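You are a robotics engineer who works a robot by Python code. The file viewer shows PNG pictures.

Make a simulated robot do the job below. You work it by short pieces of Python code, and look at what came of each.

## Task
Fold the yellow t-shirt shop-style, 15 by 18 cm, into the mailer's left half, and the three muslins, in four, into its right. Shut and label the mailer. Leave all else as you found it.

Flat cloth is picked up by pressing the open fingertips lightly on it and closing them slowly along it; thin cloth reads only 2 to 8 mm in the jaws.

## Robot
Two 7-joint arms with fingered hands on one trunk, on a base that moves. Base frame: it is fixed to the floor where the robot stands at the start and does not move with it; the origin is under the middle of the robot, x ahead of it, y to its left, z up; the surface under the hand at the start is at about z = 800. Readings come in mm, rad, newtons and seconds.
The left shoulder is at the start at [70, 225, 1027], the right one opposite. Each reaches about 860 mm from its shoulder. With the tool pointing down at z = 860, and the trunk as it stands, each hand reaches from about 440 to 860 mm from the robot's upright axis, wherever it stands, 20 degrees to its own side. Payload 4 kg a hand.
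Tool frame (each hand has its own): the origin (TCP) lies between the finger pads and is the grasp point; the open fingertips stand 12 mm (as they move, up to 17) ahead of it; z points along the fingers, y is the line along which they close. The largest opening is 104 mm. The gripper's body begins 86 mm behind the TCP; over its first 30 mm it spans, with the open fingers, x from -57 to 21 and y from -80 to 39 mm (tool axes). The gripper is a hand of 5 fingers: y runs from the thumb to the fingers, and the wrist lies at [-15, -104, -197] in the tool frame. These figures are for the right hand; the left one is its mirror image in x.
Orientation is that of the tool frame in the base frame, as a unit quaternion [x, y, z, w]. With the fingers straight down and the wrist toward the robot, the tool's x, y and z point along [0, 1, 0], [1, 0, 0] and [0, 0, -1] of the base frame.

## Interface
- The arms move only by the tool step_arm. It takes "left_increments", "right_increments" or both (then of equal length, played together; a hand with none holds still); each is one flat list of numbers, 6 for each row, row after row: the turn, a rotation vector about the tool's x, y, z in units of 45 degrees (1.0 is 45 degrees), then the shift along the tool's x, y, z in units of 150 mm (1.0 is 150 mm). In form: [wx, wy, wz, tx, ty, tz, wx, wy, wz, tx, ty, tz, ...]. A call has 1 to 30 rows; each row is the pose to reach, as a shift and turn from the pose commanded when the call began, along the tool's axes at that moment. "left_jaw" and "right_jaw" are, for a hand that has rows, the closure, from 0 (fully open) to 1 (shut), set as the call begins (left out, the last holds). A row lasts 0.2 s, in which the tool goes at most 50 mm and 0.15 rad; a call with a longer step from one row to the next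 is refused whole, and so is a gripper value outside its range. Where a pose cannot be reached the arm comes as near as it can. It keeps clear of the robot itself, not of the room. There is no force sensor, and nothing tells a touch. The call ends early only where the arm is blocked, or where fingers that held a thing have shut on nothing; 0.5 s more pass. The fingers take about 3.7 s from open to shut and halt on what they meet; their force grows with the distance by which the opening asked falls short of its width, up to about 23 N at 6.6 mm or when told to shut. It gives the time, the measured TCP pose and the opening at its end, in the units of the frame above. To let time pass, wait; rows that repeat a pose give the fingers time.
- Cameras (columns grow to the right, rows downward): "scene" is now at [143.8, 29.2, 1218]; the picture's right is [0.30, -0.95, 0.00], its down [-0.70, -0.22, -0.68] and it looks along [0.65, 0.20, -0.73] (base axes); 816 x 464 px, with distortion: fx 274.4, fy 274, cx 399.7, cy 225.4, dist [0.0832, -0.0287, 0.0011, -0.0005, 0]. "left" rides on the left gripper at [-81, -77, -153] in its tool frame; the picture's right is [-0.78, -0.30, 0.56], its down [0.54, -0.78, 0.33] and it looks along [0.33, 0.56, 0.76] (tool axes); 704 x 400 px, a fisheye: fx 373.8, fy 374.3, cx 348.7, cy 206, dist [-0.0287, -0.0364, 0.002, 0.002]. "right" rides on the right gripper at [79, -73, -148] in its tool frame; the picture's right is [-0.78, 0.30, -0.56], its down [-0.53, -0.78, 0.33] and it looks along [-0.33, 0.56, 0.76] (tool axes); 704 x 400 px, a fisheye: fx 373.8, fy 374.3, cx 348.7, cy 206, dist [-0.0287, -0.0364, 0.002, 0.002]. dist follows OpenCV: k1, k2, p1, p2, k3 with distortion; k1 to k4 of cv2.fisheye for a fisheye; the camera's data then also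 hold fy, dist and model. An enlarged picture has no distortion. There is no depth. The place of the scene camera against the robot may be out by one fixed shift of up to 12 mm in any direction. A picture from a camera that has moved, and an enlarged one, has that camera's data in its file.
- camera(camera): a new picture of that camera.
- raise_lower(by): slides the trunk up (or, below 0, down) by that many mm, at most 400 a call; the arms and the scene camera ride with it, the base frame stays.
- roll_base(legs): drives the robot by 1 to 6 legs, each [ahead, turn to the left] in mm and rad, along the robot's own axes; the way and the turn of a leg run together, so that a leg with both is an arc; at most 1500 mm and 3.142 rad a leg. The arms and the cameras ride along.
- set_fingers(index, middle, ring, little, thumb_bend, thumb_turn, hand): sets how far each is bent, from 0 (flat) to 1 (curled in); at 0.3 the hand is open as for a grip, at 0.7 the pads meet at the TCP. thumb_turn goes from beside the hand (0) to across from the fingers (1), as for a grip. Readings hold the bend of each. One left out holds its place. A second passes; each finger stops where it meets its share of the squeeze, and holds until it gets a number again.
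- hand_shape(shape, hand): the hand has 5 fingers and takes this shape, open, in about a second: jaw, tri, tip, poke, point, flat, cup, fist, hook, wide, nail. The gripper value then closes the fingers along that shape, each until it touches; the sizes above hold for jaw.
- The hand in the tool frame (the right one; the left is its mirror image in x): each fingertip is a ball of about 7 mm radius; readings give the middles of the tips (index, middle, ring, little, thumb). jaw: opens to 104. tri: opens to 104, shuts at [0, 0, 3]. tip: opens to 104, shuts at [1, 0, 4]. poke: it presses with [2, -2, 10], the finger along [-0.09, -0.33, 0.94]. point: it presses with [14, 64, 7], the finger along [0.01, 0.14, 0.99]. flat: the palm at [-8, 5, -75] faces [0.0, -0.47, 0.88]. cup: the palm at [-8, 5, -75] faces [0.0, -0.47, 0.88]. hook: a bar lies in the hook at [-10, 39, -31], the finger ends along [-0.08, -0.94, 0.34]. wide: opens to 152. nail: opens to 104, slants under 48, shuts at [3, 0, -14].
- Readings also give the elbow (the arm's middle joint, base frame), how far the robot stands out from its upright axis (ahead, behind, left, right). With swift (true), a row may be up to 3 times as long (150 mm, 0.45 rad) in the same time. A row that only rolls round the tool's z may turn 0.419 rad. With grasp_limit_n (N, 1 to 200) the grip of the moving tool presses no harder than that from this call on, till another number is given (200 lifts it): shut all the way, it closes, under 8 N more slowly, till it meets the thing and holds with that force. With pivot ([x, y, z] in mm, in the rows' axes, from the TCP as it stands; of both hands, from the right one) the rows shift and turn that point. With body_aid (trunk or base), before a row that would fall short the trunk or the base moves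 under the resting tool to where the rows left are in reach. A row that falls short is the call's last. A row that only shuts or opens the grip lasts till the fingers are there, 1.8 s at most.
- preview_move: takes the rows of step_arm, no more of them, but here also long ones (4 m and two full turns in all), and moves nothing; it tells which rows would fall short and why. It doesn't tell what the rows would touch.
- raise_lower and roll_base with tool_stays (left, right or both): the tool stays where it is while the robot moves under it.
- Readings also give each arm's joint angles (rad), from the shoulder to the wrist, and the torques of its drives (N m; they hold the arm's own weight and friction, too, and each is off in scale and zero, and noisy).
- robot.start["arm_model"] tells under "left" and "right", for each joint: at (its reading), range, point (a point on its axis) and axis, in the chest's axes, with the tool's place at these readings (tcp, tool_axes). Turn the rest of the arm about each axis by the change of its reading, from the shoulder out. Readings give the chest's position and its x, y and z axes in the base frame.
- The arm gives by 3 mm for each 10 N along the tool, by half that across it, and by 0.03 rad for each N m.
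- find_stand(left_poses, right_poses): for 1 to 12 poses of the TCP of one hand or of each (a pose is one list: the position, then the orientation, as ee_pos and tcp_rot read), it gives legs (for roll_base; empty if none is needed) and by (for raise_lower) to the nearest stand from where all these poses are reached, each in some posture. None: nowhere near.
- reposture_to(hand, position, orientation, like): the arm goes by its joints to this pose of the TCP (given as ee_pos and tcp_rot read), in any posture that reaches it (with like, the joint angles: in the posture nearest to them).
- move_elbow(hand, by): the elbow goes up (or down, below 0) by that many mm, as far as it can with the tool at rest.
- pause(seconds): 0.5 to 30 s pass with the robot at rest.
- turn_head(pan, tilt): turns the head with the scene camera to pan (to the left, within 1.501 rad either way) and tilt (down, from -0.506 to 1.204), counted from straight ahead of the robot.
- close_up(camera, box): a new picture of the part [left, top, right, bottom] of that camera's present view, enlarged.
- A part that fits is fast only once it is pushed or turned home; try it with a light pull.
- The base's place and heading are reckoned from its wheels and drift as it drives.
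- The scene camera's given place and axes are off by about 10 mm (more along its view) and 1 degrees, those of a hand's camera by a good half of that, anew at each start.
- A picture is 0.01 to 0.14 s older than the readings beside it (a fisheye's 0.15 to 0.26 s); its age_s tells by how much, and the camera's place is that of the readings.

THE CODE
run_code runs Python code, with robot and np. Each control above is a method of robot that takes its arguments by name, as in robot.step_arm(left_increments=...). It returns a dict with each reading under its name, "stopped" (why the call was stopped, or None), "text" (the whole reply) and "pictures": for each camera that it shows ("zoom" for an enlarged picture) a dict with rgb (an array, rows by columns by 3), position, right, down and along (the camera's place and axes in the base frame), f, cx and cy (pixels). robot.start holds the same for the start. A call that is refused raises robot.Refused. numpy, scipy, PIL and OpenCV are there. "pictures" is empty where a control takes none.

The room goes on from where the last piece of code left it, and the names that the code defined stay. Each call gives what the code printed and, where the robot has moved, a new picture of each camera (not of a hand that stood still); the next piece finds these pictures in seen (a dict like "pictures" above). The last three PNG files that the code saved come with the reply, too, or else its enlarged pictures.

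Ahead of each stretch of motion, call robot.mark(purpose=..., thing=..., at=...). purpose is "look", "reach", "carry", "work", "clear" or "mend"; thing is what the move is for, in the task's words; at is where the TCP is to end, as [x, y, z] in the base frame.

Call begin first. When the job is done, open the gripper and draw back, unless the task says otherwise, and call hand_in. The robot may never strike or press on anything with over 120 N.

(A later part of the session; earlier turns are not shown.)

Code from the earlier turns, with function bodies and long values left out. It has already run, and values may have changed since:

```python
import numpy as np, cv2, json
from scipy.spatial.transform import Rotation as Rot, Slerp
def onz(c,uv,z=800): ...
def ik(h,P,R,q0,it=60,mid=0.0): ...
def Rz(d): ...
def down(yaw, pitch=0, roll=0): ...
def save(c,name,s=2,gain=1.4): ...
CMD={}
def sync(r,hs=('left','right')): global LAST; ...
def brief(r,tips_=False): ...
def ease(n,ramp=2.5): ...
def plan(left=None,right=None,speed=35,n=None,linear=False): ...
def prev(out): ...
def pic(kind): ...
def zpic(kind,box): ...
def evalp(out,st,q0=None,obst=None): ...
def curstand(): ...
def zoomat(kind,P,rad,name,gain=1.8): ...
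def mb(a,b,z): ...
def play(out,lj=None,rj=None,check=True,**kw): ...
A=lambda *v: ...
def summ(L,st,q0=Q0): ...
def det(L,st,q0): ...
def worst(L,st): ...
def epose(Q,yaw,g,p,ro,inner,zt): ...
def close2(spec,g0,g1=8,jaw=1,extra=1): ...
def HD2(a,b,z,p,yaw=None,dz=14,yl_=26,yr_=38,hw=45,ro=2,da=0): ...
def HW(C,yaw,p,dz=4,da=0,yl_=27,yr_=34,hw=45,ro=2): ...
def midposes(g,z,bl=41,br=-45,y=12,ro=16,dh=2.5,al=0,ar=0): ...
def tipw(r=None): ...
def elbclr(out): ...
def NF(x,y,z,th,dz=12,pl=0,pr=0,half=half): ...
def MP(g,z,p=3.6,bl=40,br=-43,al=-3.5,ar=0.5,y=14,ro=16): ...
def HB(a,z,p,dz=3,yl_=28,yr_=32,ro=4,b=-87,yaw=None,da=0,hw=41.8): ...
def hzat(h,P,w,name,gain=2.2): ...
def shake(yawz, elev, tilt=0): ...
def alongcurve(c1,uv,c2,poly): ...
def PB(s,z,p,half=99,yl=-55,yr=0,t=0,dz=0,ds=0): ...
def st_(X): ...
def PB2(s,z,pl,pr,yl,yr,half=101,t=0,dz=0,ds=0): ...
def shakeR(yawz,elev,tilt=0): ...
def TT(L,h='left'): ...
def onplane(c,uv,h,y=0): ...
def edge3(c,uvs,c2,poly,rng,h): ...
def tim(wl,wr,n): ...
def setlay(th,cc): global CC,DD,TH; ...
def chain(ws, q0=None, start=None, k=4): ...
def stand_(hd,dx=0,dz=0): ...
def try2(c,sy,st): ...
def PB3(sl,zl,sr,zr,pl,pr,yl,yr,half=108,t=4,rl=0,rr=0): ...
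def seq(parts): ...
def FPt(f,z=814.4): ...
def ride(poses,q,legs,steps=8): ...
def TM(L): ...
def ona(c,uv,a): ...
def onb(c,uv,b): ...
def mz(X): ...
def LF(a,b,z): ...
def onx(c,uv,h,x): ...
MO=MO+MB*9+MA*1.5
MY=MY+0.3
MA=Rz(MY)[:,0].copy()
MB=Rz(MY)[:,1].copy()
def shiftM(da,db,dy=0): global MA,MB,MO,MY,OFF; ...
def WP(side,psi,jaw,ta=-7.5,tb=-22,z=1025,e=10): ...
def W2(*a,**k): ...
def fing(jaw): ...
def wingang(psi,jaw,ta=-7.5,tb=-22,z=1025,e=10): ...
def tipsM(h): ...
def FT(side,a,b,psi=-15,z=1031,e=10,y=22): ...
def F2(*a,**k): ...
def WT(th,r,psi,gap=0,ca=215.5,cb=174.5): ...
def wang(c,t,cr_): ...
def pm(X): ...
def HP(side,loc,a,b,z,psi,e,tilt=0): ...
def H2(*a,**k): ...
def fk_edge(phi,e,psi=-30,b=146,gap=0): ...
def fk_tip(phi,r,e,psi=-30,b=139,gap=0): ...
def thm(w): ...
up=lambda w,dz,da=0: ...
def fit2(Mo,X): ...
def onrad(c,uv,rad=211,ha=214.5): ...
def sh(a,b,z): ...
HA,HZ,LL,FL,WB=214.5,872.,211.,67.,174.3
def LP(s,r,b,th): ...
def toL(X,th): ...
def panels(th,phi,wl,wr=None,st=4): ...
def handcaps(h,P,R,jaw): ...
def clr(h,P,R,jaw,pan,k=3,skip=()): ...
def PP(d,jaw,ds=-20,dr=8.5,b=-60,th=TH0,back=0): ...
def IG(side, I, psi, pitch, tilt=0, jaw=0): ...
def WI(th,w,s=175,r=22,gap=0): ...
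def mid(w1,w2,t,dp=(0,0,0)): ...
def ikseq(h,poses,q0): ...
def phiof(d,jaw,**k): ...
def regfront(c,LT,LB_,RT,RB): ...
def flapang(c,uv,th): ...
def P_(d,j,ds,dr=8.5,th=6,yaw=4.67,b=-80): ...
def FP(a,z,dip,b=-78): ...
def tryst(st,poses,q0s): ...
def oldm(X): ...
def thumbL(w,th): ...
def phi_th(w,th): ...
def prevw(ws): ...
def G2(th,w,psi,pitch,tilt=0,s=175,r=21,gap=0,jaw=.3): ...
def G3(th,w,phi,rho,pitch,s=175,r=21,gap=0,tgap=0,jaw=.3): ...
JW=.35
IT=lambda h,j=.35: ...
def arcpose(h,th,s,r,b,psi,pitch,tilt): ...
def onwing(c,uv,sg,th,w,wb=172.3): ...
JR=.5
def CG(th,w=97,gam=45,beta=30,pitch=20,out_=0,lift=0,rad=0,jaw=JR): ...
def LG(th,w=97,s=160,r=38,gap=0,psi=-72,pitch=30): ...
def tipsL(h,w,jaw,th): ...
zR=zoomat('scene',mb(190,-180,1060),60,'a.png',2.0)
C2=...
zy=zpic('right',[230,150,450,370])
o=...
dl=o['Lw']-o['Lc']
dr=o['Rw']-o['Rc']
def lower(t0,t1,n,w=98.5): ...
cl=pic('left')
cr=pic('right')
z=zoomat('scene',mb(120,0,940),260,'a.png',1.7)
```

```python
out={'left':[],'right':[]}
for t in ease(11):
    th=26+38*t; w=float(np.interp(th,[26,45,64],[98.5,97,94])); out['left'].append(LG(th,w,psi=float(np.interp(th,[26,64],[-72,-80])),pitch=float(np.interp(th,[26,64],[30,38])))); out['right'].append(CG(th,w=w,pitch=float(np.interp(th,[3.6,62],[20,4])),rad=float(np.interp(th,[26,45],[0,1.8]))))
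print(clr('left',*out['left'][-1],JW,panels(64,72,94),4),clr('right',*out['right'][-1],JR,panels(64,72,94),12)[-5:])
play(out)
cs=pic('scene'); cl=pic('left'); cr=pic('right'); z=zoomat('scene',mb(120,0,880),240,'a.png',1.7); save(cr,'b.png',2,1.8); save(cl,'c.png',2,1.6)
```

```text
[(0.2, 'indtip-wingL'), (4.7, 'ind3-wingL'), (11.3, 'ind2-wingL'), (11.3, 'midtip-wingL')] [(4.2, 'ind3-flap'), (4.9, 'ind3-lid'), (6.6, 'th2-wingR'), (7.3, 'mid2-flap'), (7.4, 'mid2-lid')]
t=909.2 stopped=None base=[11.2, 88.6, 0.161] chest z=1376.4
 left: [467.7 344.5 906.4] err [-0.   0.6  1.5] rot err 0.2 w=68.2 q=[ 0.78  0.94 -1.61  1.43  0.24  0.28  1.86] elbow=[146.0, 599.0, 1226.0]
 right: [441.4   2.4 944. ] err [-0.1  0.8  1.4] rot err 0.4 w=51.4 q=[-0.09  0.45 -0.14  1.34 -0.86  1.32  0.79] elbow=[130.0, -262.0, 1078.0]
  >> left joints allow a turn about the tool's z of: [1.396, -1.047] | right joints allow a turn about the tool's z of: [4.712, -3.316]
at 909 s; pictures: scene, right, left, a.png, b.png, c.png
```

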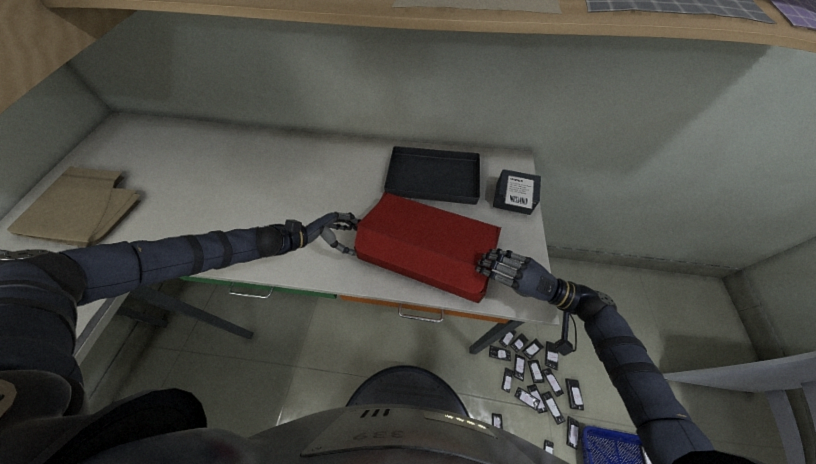

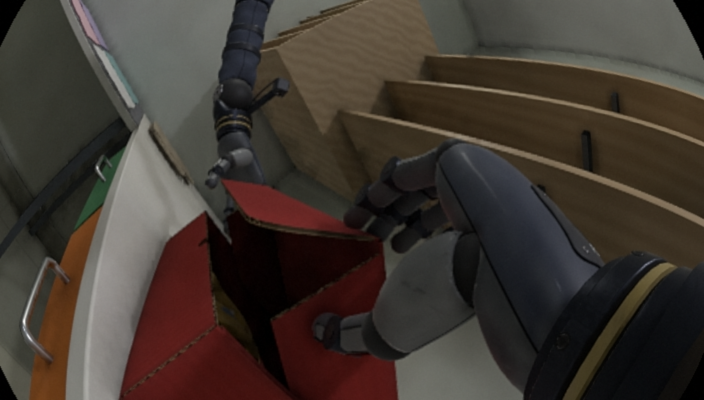

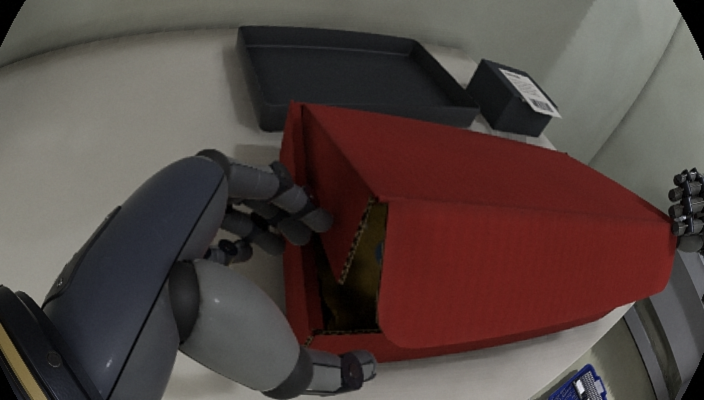

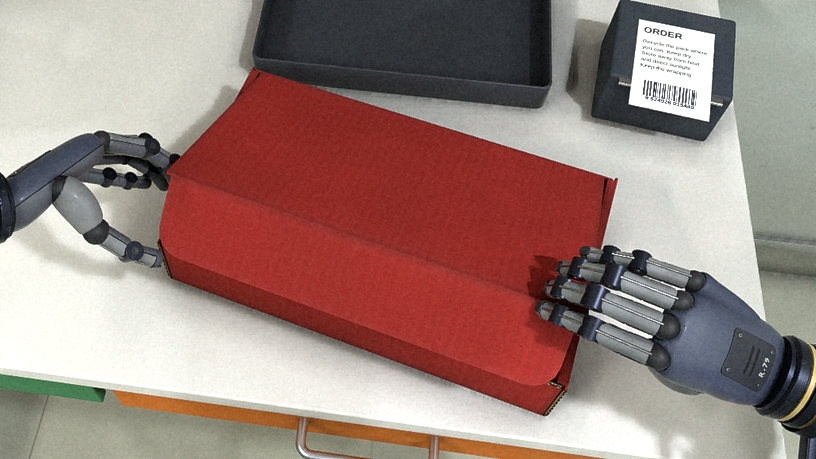

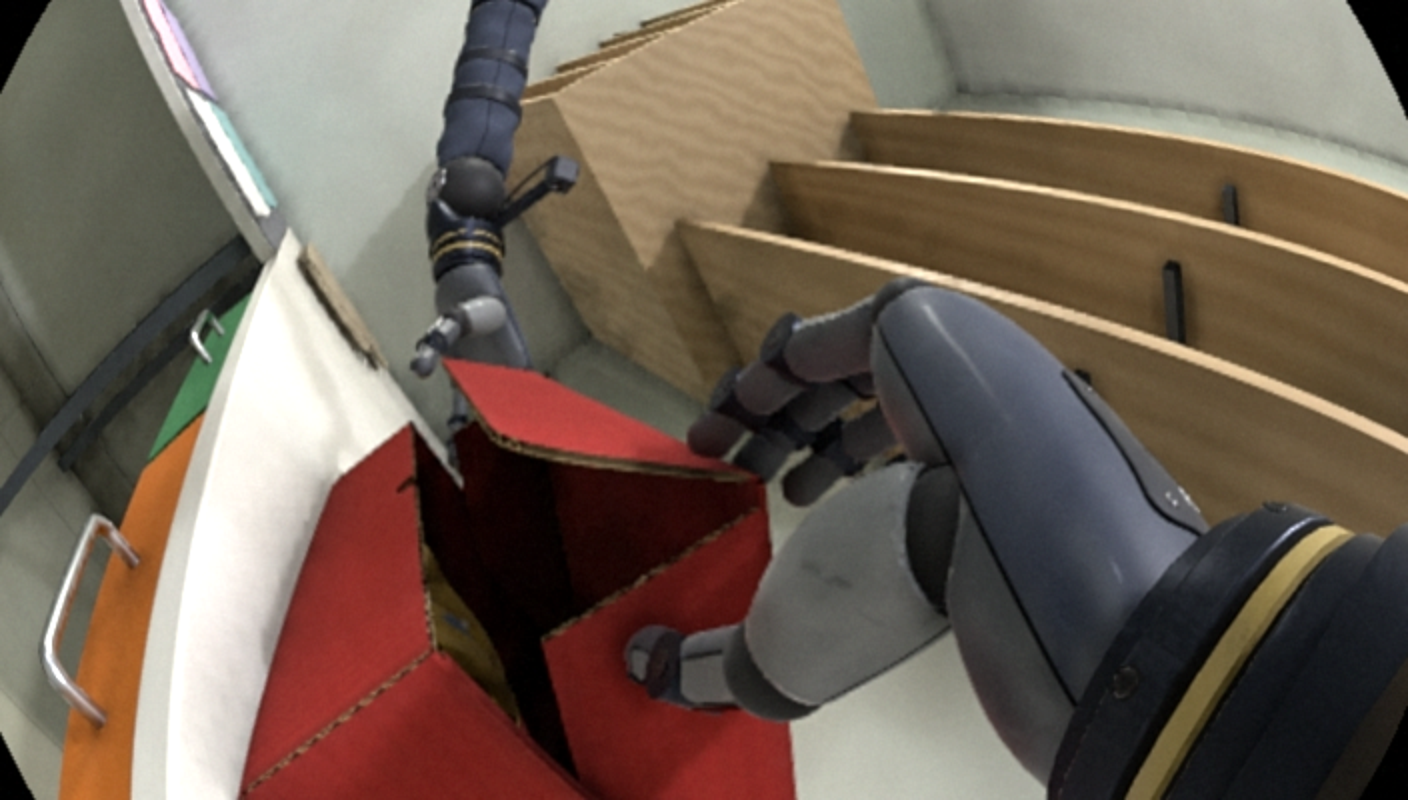

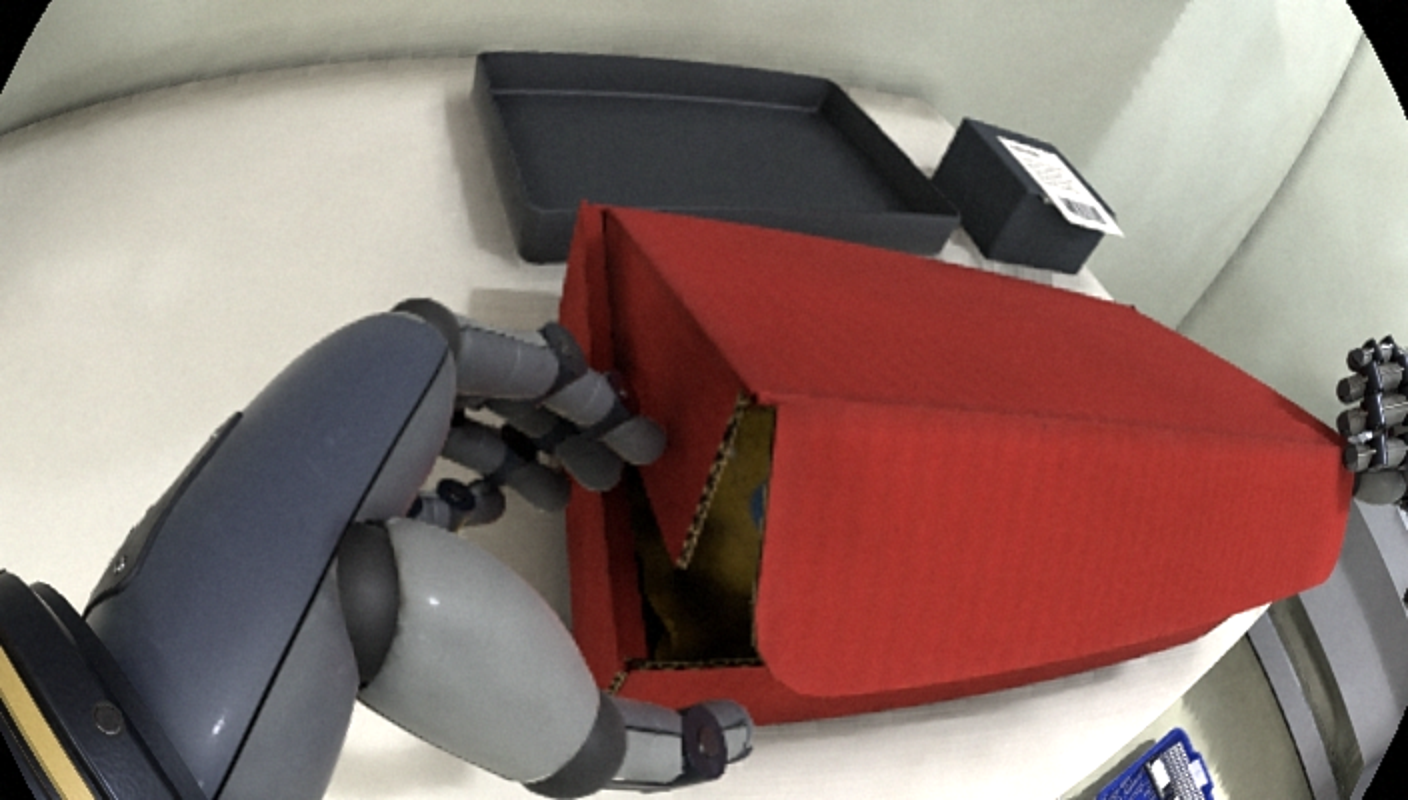

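```python
o=TM([('Lc',[(cl,(757/2,398/2)),(z,(168,176))]),('Lrear',[(cl,(584/2,202/2)),(z,(253,68))]),('Rrear',[(cl,(1133/2,306/2)),(z,(617,179))]),('RF',[(cr,(436/2,651/2)),(z,(567,387))])])
print(toL(o['Lc'],64),toL(onb(cr,(765/2,484/2),-171),64)); print(flapang(cl,(500,678/2),64),flapang(z,(350,330),64),flapang(cr,(480/2,420/2),64))
print(pm(onz(z,(253,68),872)),pm(onz(z,(617,179),872)),pm(onz(z,(567,387),872)),pm(onz(z,(546,416),800)),pm(onz(z,(170,282),800)))
o2=TM([('trayFL',[(cl,(530/2,210/2)),(z,(254,52))]),('trayFR',[(cl,(958/2,214/2)),(z,(549,88))]),('dispFLb',[(cl,(985/2,260/2)),(z,(591,113))]),('dispFRb',[(cl,(1076/2,273/2)),(z,(704,141))]),('dispBLt',[(cl,(967/2,119/2)),(z,(621,1))]),('labFL',[(cl,(1066/2,222/2)),(z,(630,105))]),('labFR',[(cl,(1124/2,236/2)),(z,(709,121))]),('labBL',[(cl,(997/2,136/2)),(z,(639,19))]),('labBR',[(cl,(1051/2,153/2)),(z,(714,33))])])
```

```text
Lc mb [ 22.1 171.2] z 961.4 xy [477. 336.] [1.2 1.2]
Lrear mb [214.5 184.8] z 872.7 xy [669. 325.] [0.1 0.1]
Rrear mb [ 215.8 -184.4] z 872.3 xy [625. -41.] [0.1 0.1]
RF mb [  -1.1 -183.3] z 877.9 xy [410. -13.] [1.7 1.7]
[212.082   4.016 171.204] [ 214.415   -0.342 -171.   ]
[(np.float64(23.3), np.float64(140.0)), (np.float64(59.9), np.float64(104.0))] [] [(np.float64(70.2), np.float64(-96.0)), (np.float64(159.2), np.float64(467.0))]
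[215.  185.1 872. ] [ 216.2 -184.4  872. ] [   3.2 -184.7  872. ] [   0.8 -184.6  800. ] [ -4.5 181.7 800. ]
trayFL mb [263.4 206.8] z 831.9 xy [720. 341.] [1.9 1.9]
trayFR mb [ 331.7 -101.5] z 835.5 xy [750.  27.] [1.8 1.8]
dispFLb mb [ 341.2 -154.4] z 798.2 xy [753. -27.] [2.3 2.3]
dispFRb mb [ 349.5 -271.6] z 800.2 xy [ 747. -144.] [0.4 0.4]
dispBLt mb [ 441.9 -145.7] z 871.6 xy [854. -30.] [0.2 0.2]
labFL mb [ 310.6 -180.3] z 868.1 xy [720. -49.] [0.6 0.6]
labFR mb [ 315.3 -254.6] z 871.5 xy [ 715. -123.] [0.1 0.1]
labBL mb [ 421.9 -167.8] z 873.0 xy [832. -50.] [0. 0.]
labBR mb [ 433.4 -243.8] z 870.7 xy [ 834. -127.] [0.6 0.6]
at 909 s; pictures: none, as the robot has not moved
```

```python
JL=.5; BT=-35
def TG(th,phi=107,rho=34,tgap=0,yaw=-0,jaw=JL,phi_end=107,b=BT,lift=0):
    t=np.radians(th); S=-MA*np.sin(t)+np.array([0,0,np.cos(t)]); Rn=-MA*np.cos(t)-np.array([0,0,np.sin(t)])
    def T(ph,ro,g=0): p=np.radians(ph); return np.array([LL+1+ro*np.cos(p)+(8.5+g)*np.sin(p),ro*np.sin(p)-(8.5+g)*np.cos(p)])
    D=119.4-104*jaw; Te=T(phi_end,34); dr=-8.5-Te[1]; ds=-np.sqrt(D*D-dr*dr); y=(S*ds+Rn*dr)/D
    z=np.cross(MB,y); z*=np.sign(-z[2]); R=np.stack([np.cross(y,z),y,z],1); R=Rz(yaw)@R
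    Tn=T(phi,rho,tgap); return (LP(Tn[0],Tn[1]-lift,b,th)-R@np.array([0,-60.2+52*jaw,3.]),R)
for th,ph,ro,tg in ((64,70,38,10),(64,70,38,0),(64,88,36,0),(64,107,34,0),(72,107,34,0),(77,106,34,0)):
    w=TG(th,ph,ro,tg); print(th,ph,'dip',np.degrees(np.arcsin(-w[1][2,2])).round(),tipsL('left',w,JL,th)['midtip'],clr('left',*w,JL,panels(th,ph,91),6))
def BS(gap=0,dz=0,b=BT,dip=68,yaw=92,jaw=JR):
    R=down(MY+yaw,90-dip); return (mb(216+7+gap,b,858+dz)-R@np.array([6,59.2-52*jaw,3.7]),R)
print(clr('right',*BS(),JR,panels(64,70,91),6),{k:pm(v[0]) for k,v in handcaps('right',*BS(),JR).items() if k in('indtip','ringtip','thtip','cam')})
st=curstand()
for dz in (0,-80,-130):
    s2=(st[0],st[1],st[2],st[3]+dz); print(dz,tryst(s2,[(TG(64,70,38,10),BS(8,30)),(TG(64),BS()),(TG(77),BS())],[[.6,.5,-.8,2,0,-1.2,-1],[.4,.5,-.6,1.2,0,.3,1]]))
print(evalp({'left':[TG(64)],'right':[BS()]},curstand(),{'left':[.6,.5,-.8,2,0,-1.2,-1],'right':[.4,.5,-.6,1.2,0,.3,1]}))
```

```text
64 70 dip 76.0 [190.2 -14.1 -24. ] [(5.6, 'indtip-lid'), (5.7, 'midtip-lid'), (8.7, 'ringtip-lid'), (10.8, 'ind3-lid'), (10.9, 'mid3-lid'), (11.0, 'thtip-flap')]
64 70 dip 76.0 [180.8 -10.7 -24. ] [(1.1, 'thtip-flap'), (2.3, 'indtip-lid'), (2.4, 'midtip-lid'), (5.2, 'ringtip-lid'), (7.4, 'ind3-lid'), (7.5, 'mid3-lid')]
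64 88 dip 76.0 [169.5  -7.8 -24. ] [(-0.5, 'indtip-lid'), (-0.3, 'midtip-lid'), (1.1, 'thtip-flap'), (2.4, 'ringtip-lid'), (4.6, 'ind3-lid'), (4.7, 'mid3-lid')]
64 107 dip 76.0 [158.   -8.5 -24. ] [(0.1, 'indtip-lid'), (0.3, 'midtip-lid'), (1.2, 'thtip-flap'), (3.1, 'ringtip-lid'), (5.1, 'th2-flap'), (5.3, 'ind3-lid')]
72 107 dip 68.0 [158.   -8.5 -24. ] [(0.1, 'indtip-lid'), (0.3, 'midtip-lid'), (1.2, 'thtip-flap'), (3.1, 'ringtip-lid'), (5.1, 'th2-flap'), (5.3, 'ind3-lid')]
77 106 dip 63.0 [158.6  -8.4 -24. ] [(0.0, 'indtip-lid'), (0.2, 'midtip-lid'), (1.2, 'thtip-flap'), (3.1, 'ringtip-lid'), (5.2, 'ind3-lid'), (5.2, 'th2-flap')]
[(-0.8, 'ind2-lid'), (-0.4, 'ind3-lid'), (2.1, 'th0-lid'), (7.0, 'th1-lid'), (7.6, 'indtip-lid'), (15.8, 'mid2-lid')] {'thtip': array([231.2, -97.5, 833.4]), 'indtip': array([223. , -34.6, 858.4]), 'ringtip': array([256.5, -34.3, 861.8]), 'cam': array([ 155.7, -199.1,  963.9])}
0 [(0, (0.34, 2)), (27, (0.32, 4))]
-80 [(0, (0.3, 2)), (0, (0.62, 4))]
-130 [(0, (0.25, 2)), (0, (0.85, 4))]
({'left': [0, (0.31, 2), (72, 'fing-lid')], 'right': [27, (0.32, 4), (-34, 'palm-lid')]}, (142, 'fing-palm'), {'left': array([-0.06 , -0.09 , -0.597,  1.833, -0.375, -0.975,  0.328]), 'right': array([ 0.907,  0.264, -1.366,  0.355, -0.561,  1.003,  1.168])})
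at 909 s; pictures: none, as the robot has not moved
```

```python
BT=-40
L0=CMD['left']; R0=CMD['right']; TP=TG(64.5,70,40,12,b=BT,lift=1)
def off(w,da=0,db=0,dz=0): return (w[0]+MA*da+MB*db+[0,0,dz],w[1])
wl=[off(L0,-2,16,8),mid(L0,TP,.12,(-8,38,68)),mid(L0,TP,.5,(-8,30,62)),off(TP,-6,25,26),TP]
oL=plan(left=wl,n=18); nn=len(oL['left']); out={'left':oL['left'],'right':[off(R0,0,-5*min(1,(i+1)/3),0) for i in range(nn)]}
pan=panels(64.5,70,91); cc=[clr('left',*w,min(JL,JW+.05*i),pan,1)[0] for i,w in enumerate(out['left'])]; print(cc); print(evalp(out,curstand())[:2])
assert min(c[0] for c in cc[1:])>3
robot.mark(purpose='reach',thing='mailer tuck flap',at=list(TP[0]))
play(out,lj=JL)
r=robot.raise_lower(by=-90,tool_stays='both'); keepC=dict(CMD); sync(r); brief(r); print({h:(CMD[h][0]-keepC[h][0]).round(1) for h in CMD})
cs=pic('scene'); cl=pic('left'); cr=pic('right'); z=zoomat('scene',mb(120,0,880),240,'a.png',1.7); save(cr,'b.png',2,1.8); save(cl,'c.png',2,1.6)
```

```text
[(3.6, 'indtip-wingL'), (13.5, 'indtip-wingL'), (11.9, 'indtip-wingL'), (13.5, 'indtip-lid'), (21.1, 'indtip-lid'), (16.7, 'midtip-lid'), (12.4, 'ringtip-lid'), (15.5, 'ringtip-flap'), (19.4, 'ringtip-lid'), (22.0, 'ringtip-flap'), (24.1, 'ringtip-flap'), (25.8, 'ringtip-flap'), (26.8, 'midtip-flap'), (26.7, 'midtip-flap'), (26.4, 'midtip-flap'), (19.0, 'indtip-lid'), (8.7, 'midtip-lid'), (5.5, 'indtip-lid')]
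({'left': [0, (0.39, 4), (8, 'fing-lid')], 'right': [0, (0.67, 6), (59, 'fing-lid')]}, (97, 'fing-fing'))
t=913.3 stopped=None base=[11.2, 88.6, 0.161] chest z=1376.5
 left: [442.3 126.2 962.7] err [ 0.7 -0.9  0.4] rot err 0.5 w=51.8 q=[ 1.    0.35 -1.86  1.96 -0.05 -1.38  1.68] elbow=[287.0, 460.0, 1201.0]
 right: [441.1  -3.2 943.8] err [0.3 0.1 1.2] rot err 0.4 w=51.4 q=[-0.1   0.46 -0.13  1.34 -0.85  1.33  0.78] elbow=[130.0, -264.0, 1079.0]
  >> left joints allow a turn about the tool's z of: [3.316, -1.047] | right joints allow a turn about the tool's z of: [4.712, -3.316]
t=915.1 stopped=None base=[11.2, 88.6, 0.161] chest z=1286.0
 left: [442.7 126.4 963.3] err [0. 0. 0.] rot err 0.0 w=51.8 q=[ 1.15  0.37 -1.76  2.15  0.15 -1.52  1.61] elbow=[309.0, 469.0, 1154.0]
 right: [441.3  -3.5 944. ] err [0. 0. 0.] rot err 0.0 w=52.1 q=[-0.18  0.56 -0.06  1.68 -0.84  1.18  1.02] elbow=[113.0, -296.0, 1006.0]
{'left': array([ 1.1, -0.7,  1. ]), 'right': array([ 0.5, -0.2,  1.4])}
at 915 s; pictures: scene, right, left, a.png, b.png, c.png
```

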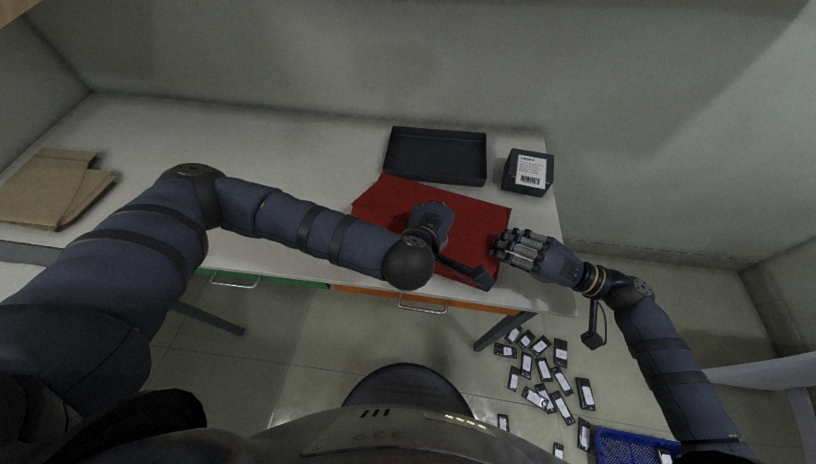

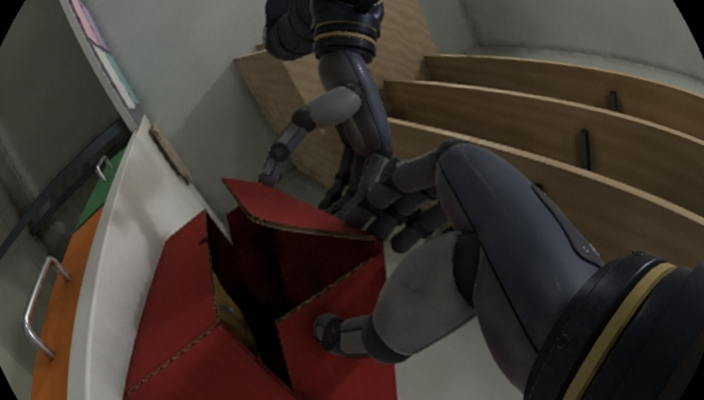

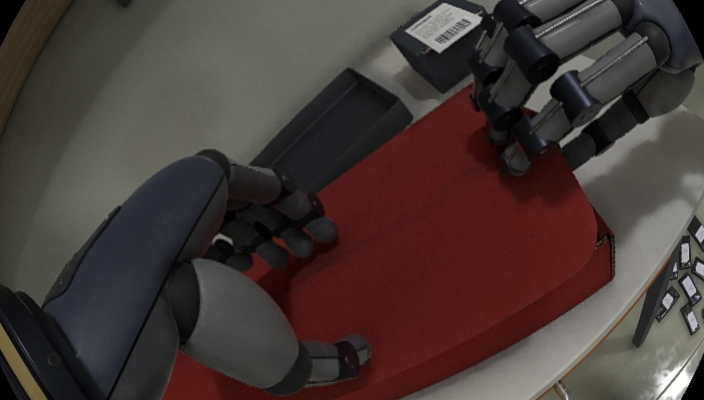

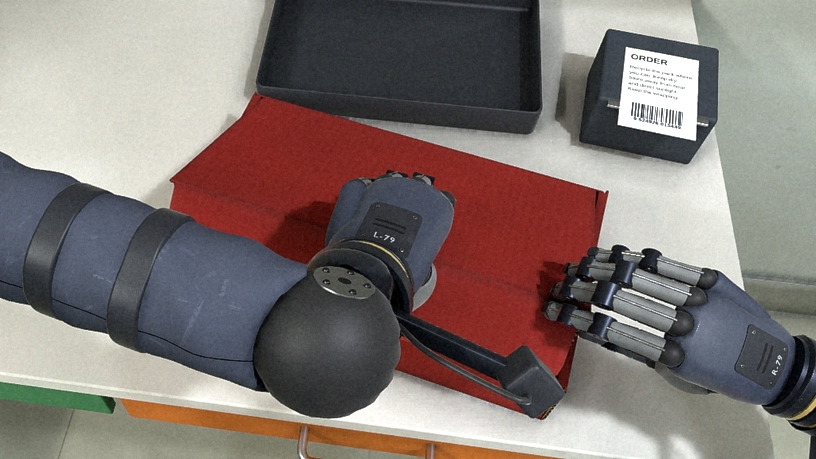

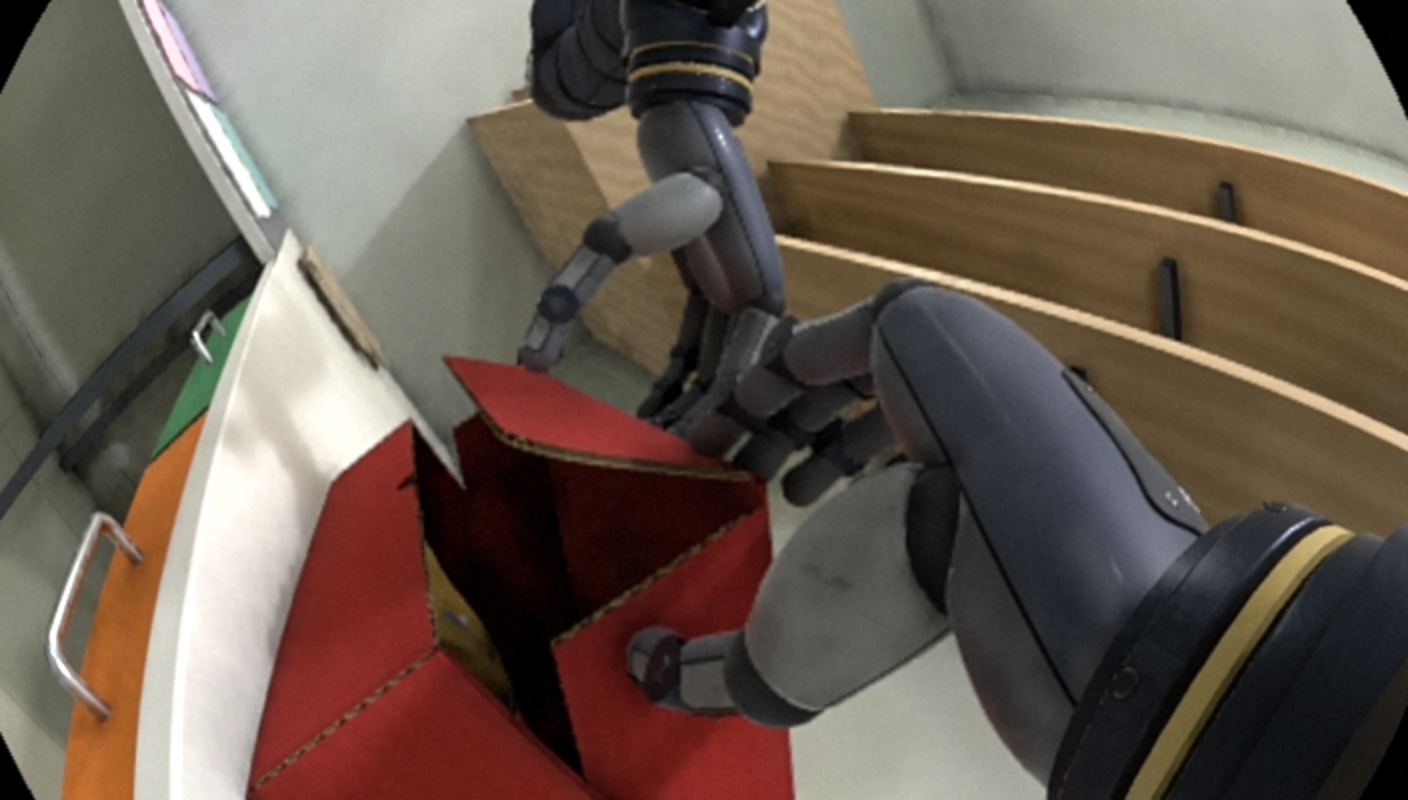

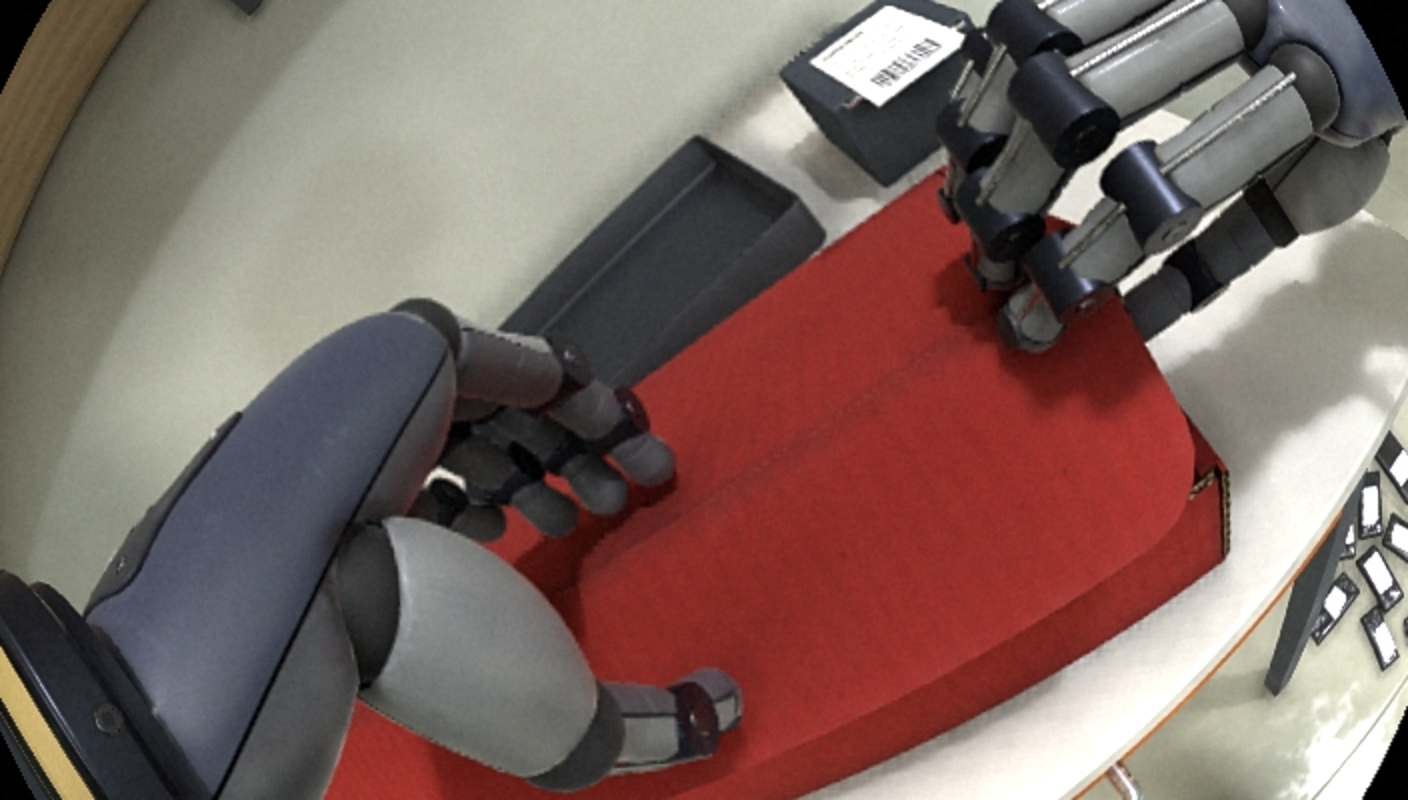

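```python
def boxpts(p0,p1,p3,z0,z1,n=22):
    p0,p1,p3=map(np.array,(p0,p1,p3)); u=np.linspace(0,1,n); U,V=[x.ravel() for x in np.meshgrid(u,u)]; xy=p0+U[:,None]*(p1-p0)+V[:,None]*(p3-p0); e=(U==0)|(U==1)|(V==0)|(V==1)
    return np.concatenate([np.c_[xy,np.full(len(xy),z1)]]+[np.c_[xy[e],np.full(e.sum(),zz)] for zz in np.linspace(z0,z1,10)])
ENV={'disp':boxpts((753,-27),(747,-144),(856,-30),800,871),'label':boxpts((720,-49),(715,-123),(832,-50),870,871),'tray':boxpts((720,341),(750,27),(915,360),800,835,40)}
def BS(gap=0,dz=0,b=BT,dip=68,yaw=97,jaw=JR,roll=10):
    R=Rot.from_rotvec(MB*np.radians(roll)).as_matrix()@down(MY+yaw,90-dip); return (mb(216+7+gap,b,859+dz)-R@np.array([6,59.2-52*jaw,3.7]),R)
pan=panels(63,69,90); b_,zz_=[x.ravel() for x in np.meshgrid(np.linspace(-184,184,93),np.linspace(802,871,18))]; pan['back']=MO+214.5*MA+b_[:,None]*MB+zz_[:,None]*[0,0,1]; pan.update(ENV)
print(clr('right',*BS(),JR,pan,7),{k:pm(v[0]) for k,v in handcaps('right',*BS(),JR).items() if k in('indtip','ringtip','thtip','cam')})
R0=CMD['right']; B0=BS(8,30)
wr=[off(R0,3,-10,14),mid(R0,B0,.3,(5,-38,50)),mid(R0,B0,.7,(10,-25,52)),B0,BS(6,8),BS(.5)]
oR=plan(right=wr,n=20); cc=[clr('right',*w,JR,pan,1)[0] for w in oR['right']]; print(cc)
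print(evalp({'left':[CMD['left']]*len(oR['right']),'right':oR['right']},curstand())); print(prev(oR)[:40])
```

```text
[(0.0, 'indtip-back'), (1.0, 'ind3-back'), (2.0, 'ind3-lid'), (2.5, 'ind2-lid'), (2.7, 'ind2-back'), (6.8, 'indtip-lid'), (9.3, 'thtip-back')] {'thtip': array([ 232.1, -101.6,  832.4]), 'indtip': array([223. , -39.6, 859.4]), 'ringtip': array([256.5, -36.3, 857. ]), 'cam': array([ 189.4, -209.3,  972.4])}
[(2.1, 'indtip-flap'), (7.6, 'indtip-flap'), (11.1, 'indtip-flap'), (16.9, 'thtip-wingR'), (17.6, 'thtip-lid'), (21.0, 'thtip-lid'), (23.5, 'thtip-lid'), (24.2, 'thtip-lid'), (25.2, 'thtip-lid'), (27.7, 'thtip-lid'), (29.7, 'thtip-lid'), (30.2, 'thtip-lid'), (28.5, 'thtip-lid'), (24.3, 'thtip-lid'), (17.8, 'thtip-lid'), (15.0, 'thtip-lid'), (17.2, 'thtip-back'), (7.0, 'indtip-back'), (3.3, 'indtip-back'), (0.5, 'indtip-back')]
({'left': [0, (0.36, 4), (81, 'fing-lid')], 'right': [14, (0.02, 4), (-34, 'palm-lid')]}, (98, 'cam-upper'), {'left': array([ 1.143,  0.367, -1.752,  2.15 ,  0.147, -1.528,  1.602]), 'right': array([ 1.069,  0.14 , -0.999,  0.055, -0.998,  1.381,  1.336])})
right hand would fall short: row 17, 18,
at 915 s; pictures: scene
```

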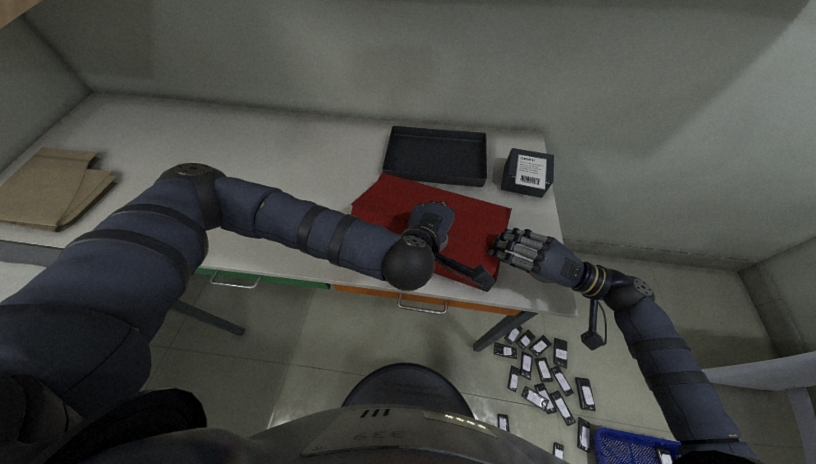

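```python
st=curstand(); Rc=Rz(st[2]); o_=np.array([st[0],st[1],st[3]]); pn={k:pan[k] for k in ('lid','back')}
for yaw,dip,roll,jaw in ((90,68,5,.5),(90,78,4,.5),(85,80,4,.8),(80,80,6,.9),(90,85,2,.7),(75,85,8,1.)):
    w=BS(0,2,yaw=yaw,dip=dip,roll=roll,jaw=jaw); q,ep,er,pts=ik('right',Rc.T@(w[0]-o_),Rc.T@w[1],[.8,.3,-.8,.8,-.8,1.,1.3]); print(yaw,dip,roll,jaw,q.round(2),round(ep),clr('right',*w,jaw,pn,5))
```

```text
90 68 5 0.5 [ 0.91  0.41 -1.05  0.68 -0.99  1.03  1.59] 0 [(0.2, 'indtip-back'), (0.3, 'ind3-back'), (0.4, 'ind3-lid'), (1.7, 'ind2-lid'), (2.1, 'ind2-back')]
90 78 4 0.5 [ 0.99  0.44 -1.2   0.8  -1.12  0.97  1.8 ] 0 [(0.1, 'ind3-back'), (0.2, 'indtip-back'), (0.3, 'ind3-lid'), (1.6, 'ind2-lid'), (2.2, 'ind2-back')]
85 80 4 0.8 [ 1.01  0.46 -1.27  0.9  -1.18  0.85  1.99] 0 [(0.3, 'indtip-back'), (0.4, 'ind3-back'), (0.4, 'ind3-lid'), (0.5, 'th1-lid'), (0.7, 'th1-back')]
80 80 6 0.9 [ 1.03  0.47 -1.32  0.94 -1.2   0.79  2.12] 0 [(-1.5, 'th1-lid'), (-0.9, 'th1-back'), (-0.7, 'th2-back'), (-0.6, 'th2-lid'), (0.4, 'indtip-back')]
90 85 2 0.7 [ 1.06  0.43 -1.31  0.86 -1.23  0.92  1.96] 0 [(-0.1, 'ind3-lid'), (-0.0, 'ind3-back'), (0.2, 'indtip-back'), (1.1, 'ind2-lid'), (1.6, 'ind2-back')]
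75 85 8 1.0 [ 1.1   0.44 -1.44  0.94 -1.26  0.77  2.34] 0 [(-0.2, 'th2-lid'), (-0.1, 'th2-back'), (0.5, 'indtip-back'), (0.8, 'th1-lid'), (1.3, 'th1-back')]
at 915 s; pictures: none, as the robot has not moved
```

```python
B_=lambda g,dz: BS(g,dz,yaw=90,dip=76,roll=4)
B0=B_(9,32); wr=[off(R0,3,-10,14),mid(R0,B0,.3,(5,-38,50)),mid(R0,B0,.7,(10,-25,52)),B0,B_(7,9),B_(.7,0)]
oR=plan(right=wr,n=21); cc=[clr('right',*w,JR,pan,1)[0] for w in oR['right']]; print(cc)
print(evalp({'left':[CMD['left']]*len(oR['right']),'right':oR['right']},curstand())[:2])
assert min(c[0] for c in cc)>0
robot.mark(purpose='reach',thing='mailer back wall',at=list(wr[-1][0]))
play(oR)
cs=pic('scene'); cl=pic('left'); cr=pic('right'); z=zoomat('scene',mb(120,0,880),240,'a.png',1.7); save(cr,'b.png',2,1.8); save(cl,'c.png',2,1.6)
```

```text
[(2.0, 'indtip-flap'), (7.5, 'indtip-flap'), (11.1, 'indtip-flap'), (17.8, 'thtip-wingR'), (18.9, 'thtip-lid'), (22.2, 'thtip-lid'), (26.0, 'thtip-lid'), (27.8, 'thtip-lid'), (28.8, 'thtip-lid'), (30.6, 'thtip-lid'), (33.6, 'thtip-lid'), (36.0, 'thtip-lid'), (37.1, 'thtip-lid'), (35.6, 'thtip-lid'), (31.6, 'thtip-lid'), (24.9, 'thtip-lid'), (17.8, 'thtip-lid'), (14.0, 'thtip-lid'), (7.7, 'indtip-back'), (3.5, 'indtip-back'), (0.7, 'ind3-back')]
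({'left': [0, (0.36, 4), (81, 'fing-lid')], 'right': [0, (0.72, 4), (-38, 'palm-lid')]}, (99, 'fing-fing'))
t=919.8 stopped=None base=[11.3, 88.6, 0.161] chest z=1285.9
 left: [442.9 126.7 963.4] err [0.2 0.3 0.1] rot err 0.1 w=51.8 q=[ 1.15  0.36 -1.76  2.15  0.15 -1.53  1.61] elbow=[309.0, 469.0, 1154.0]
 right: [652.2  69.  853.5] err [-0.1  1.3 -0.7] rot err 0.5 w=52.1 q=[ 0.85  0.36 -0.78  0.78 -1.46  1.11  1.79] elbow=[374.0, -181.0, 1089.0]
  >> right joints allow a turn about the tool's z of: [0.698, -0.349]
at 920 s; pictures: scene, right, a.png, b.png, c.png
```

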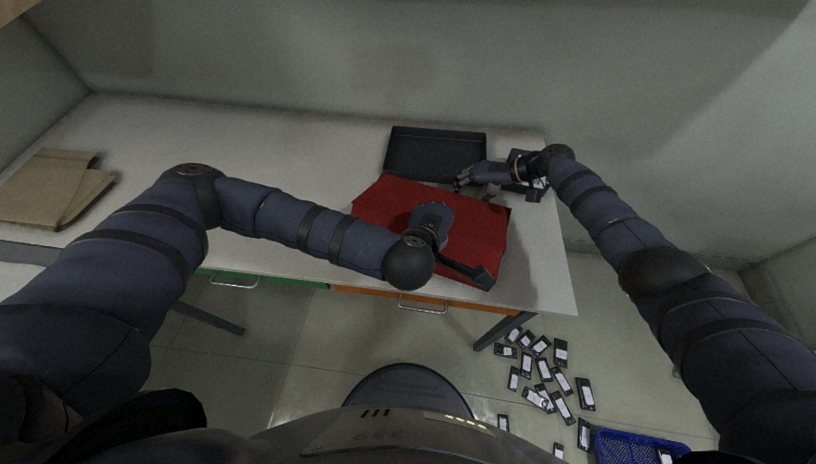

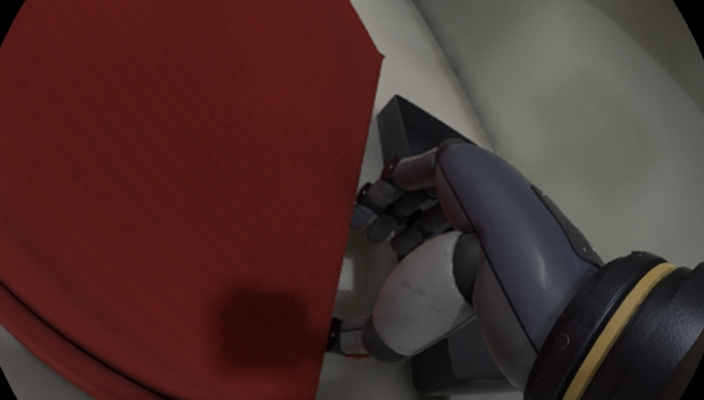

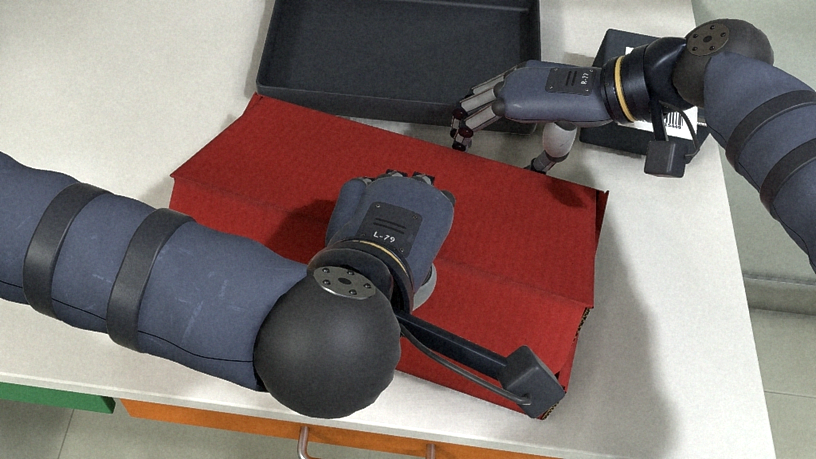

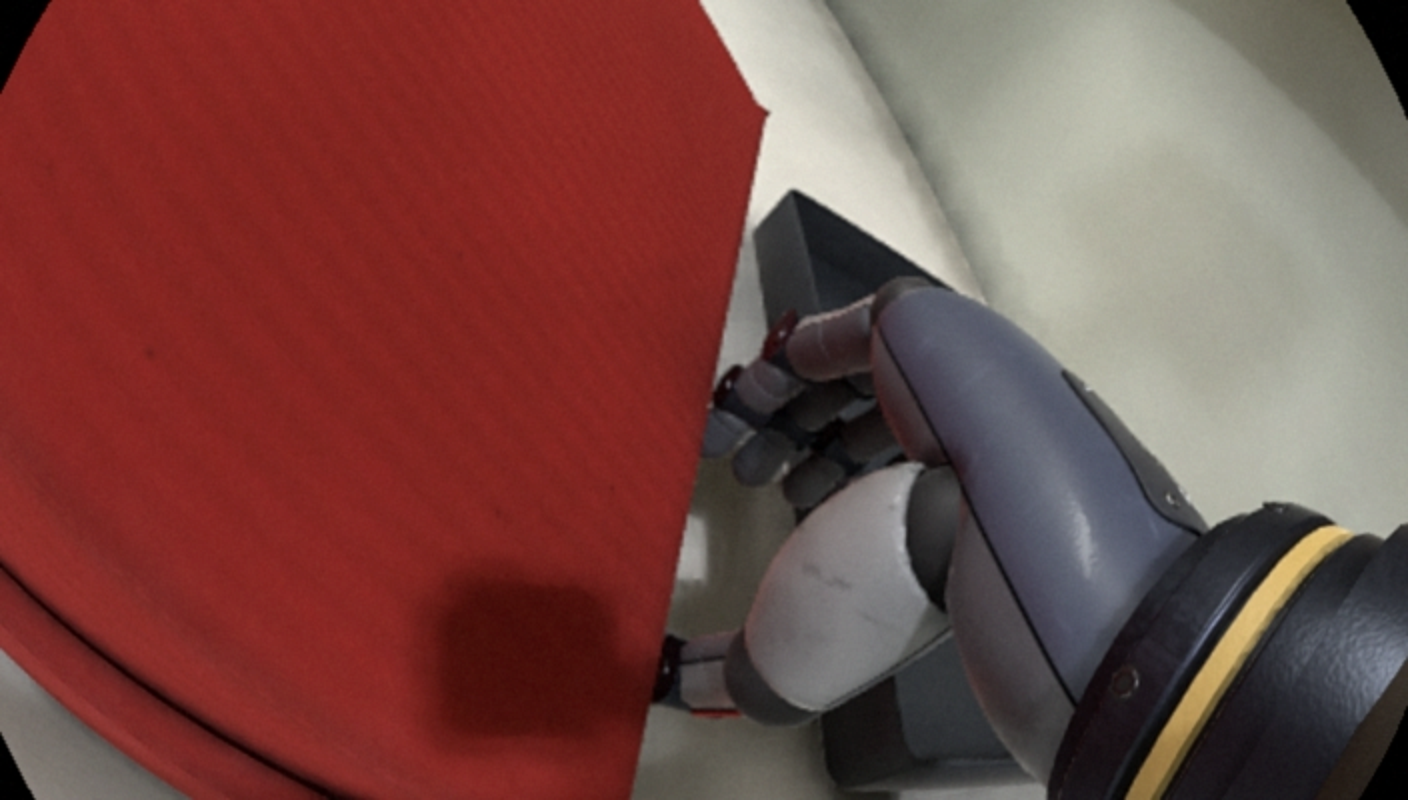

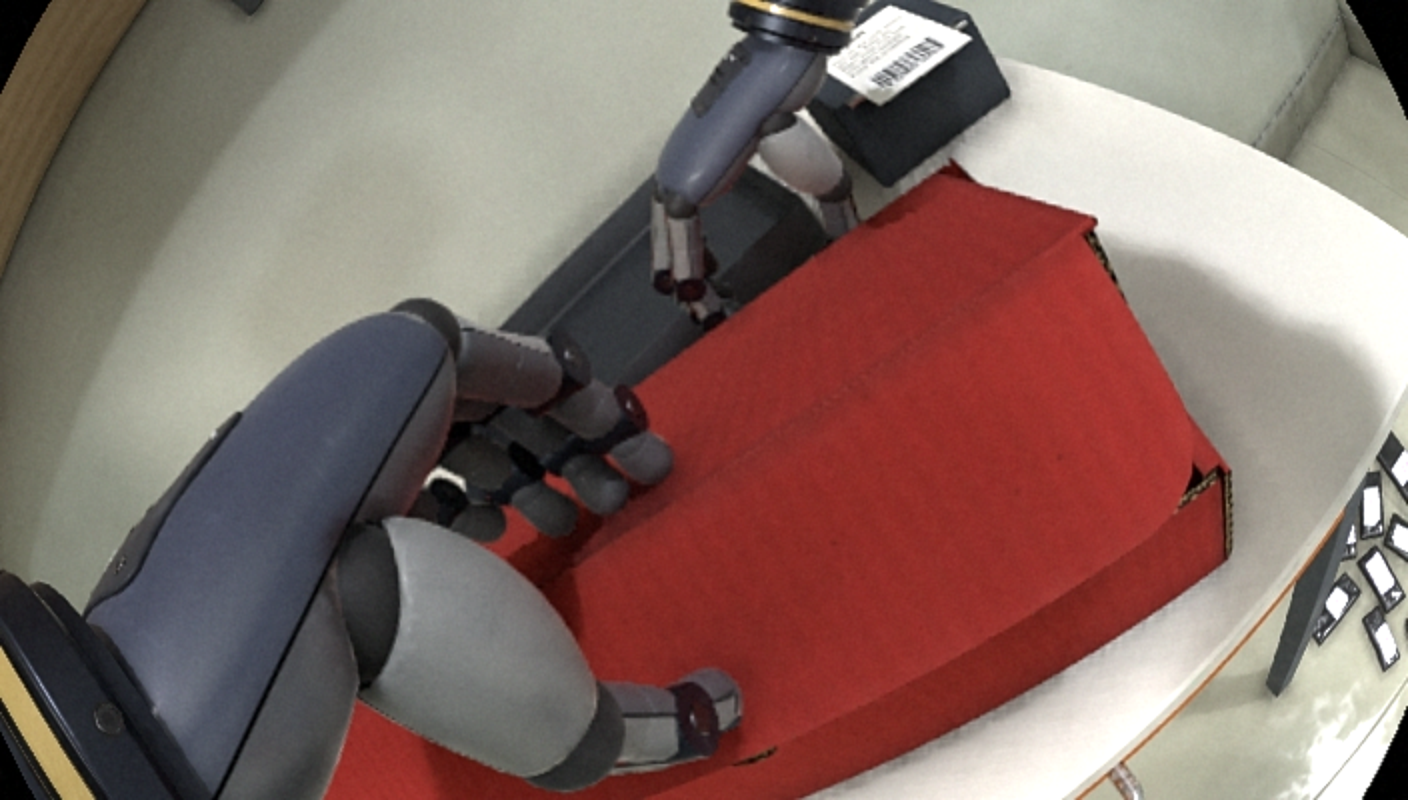

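```python
oT=plan(left=[TG(64.5,70,38,0,b=BT),TG(64.5,88,36,b=BT),TG(65,109,34,b=BT,tgap=-.7)],n=9)
robot.mark(purpose='work',thing='mailer tuck flap',at=list(TG(77,107,34,b=BT)[0]))
play(oT,tips_=True)
cs=pic('scene'); cl=pic('left'); cr=pic('right'); z=zoomat('scene',mb(10,-165,900),70,'a.png',2.0); zz=zpic('left',[470,90,660,310]); save(zz,'b.png',1,2.0); save(cl,'c.png',2,1.6)
```

```text
t=922.1 stopped=None base=[11.2, 88.6, 0.161] chest z=1285.9
 left: [469.4 123.8 941.6] err [-2.3  0.4  1.1] rot err 0.6 w=51.4 q=[ 1.13  0.35 -1.76  2.03  0.13 -1.42  1.58] elbow=[308.0, 464.0, 1148.0]
    tips [[-6.5, 31.1, 3.5], [10.7, 31.3, 4.0], [28.0, 28.0, -0.3], [42.7, 29.6, -12.7], [-0.5, -36.8, 3.3]] bend [0.51, 0.51, 0.54, 0.54, 0.5, 1.0]
 right: [652.9  69.  854.6] err [0.6 1.3 0.4] rot err 0.5 w=52.5 q=[ 0.85  0.36 -0.78  0.78 -1.46  1.1   1.8 ] elbow=[374.0, -181.0, 1089.0]
    tips [[6.5, 33.5, 4.1], [-11.5, 32.5, 4.4], [-26.2, 34.6, -0.3], [-42.5, 35.6, -12.1], [-0.2, -34.1, 2.9]] bend [0.5, 0.5, 0.5, 0.5, 0.5, 1.0]
  >> left joints allow a turn about the tool's z of: [1.571, -0.873]
at 922 s; pictures: scene, left, a.png, b.png, c.png
```

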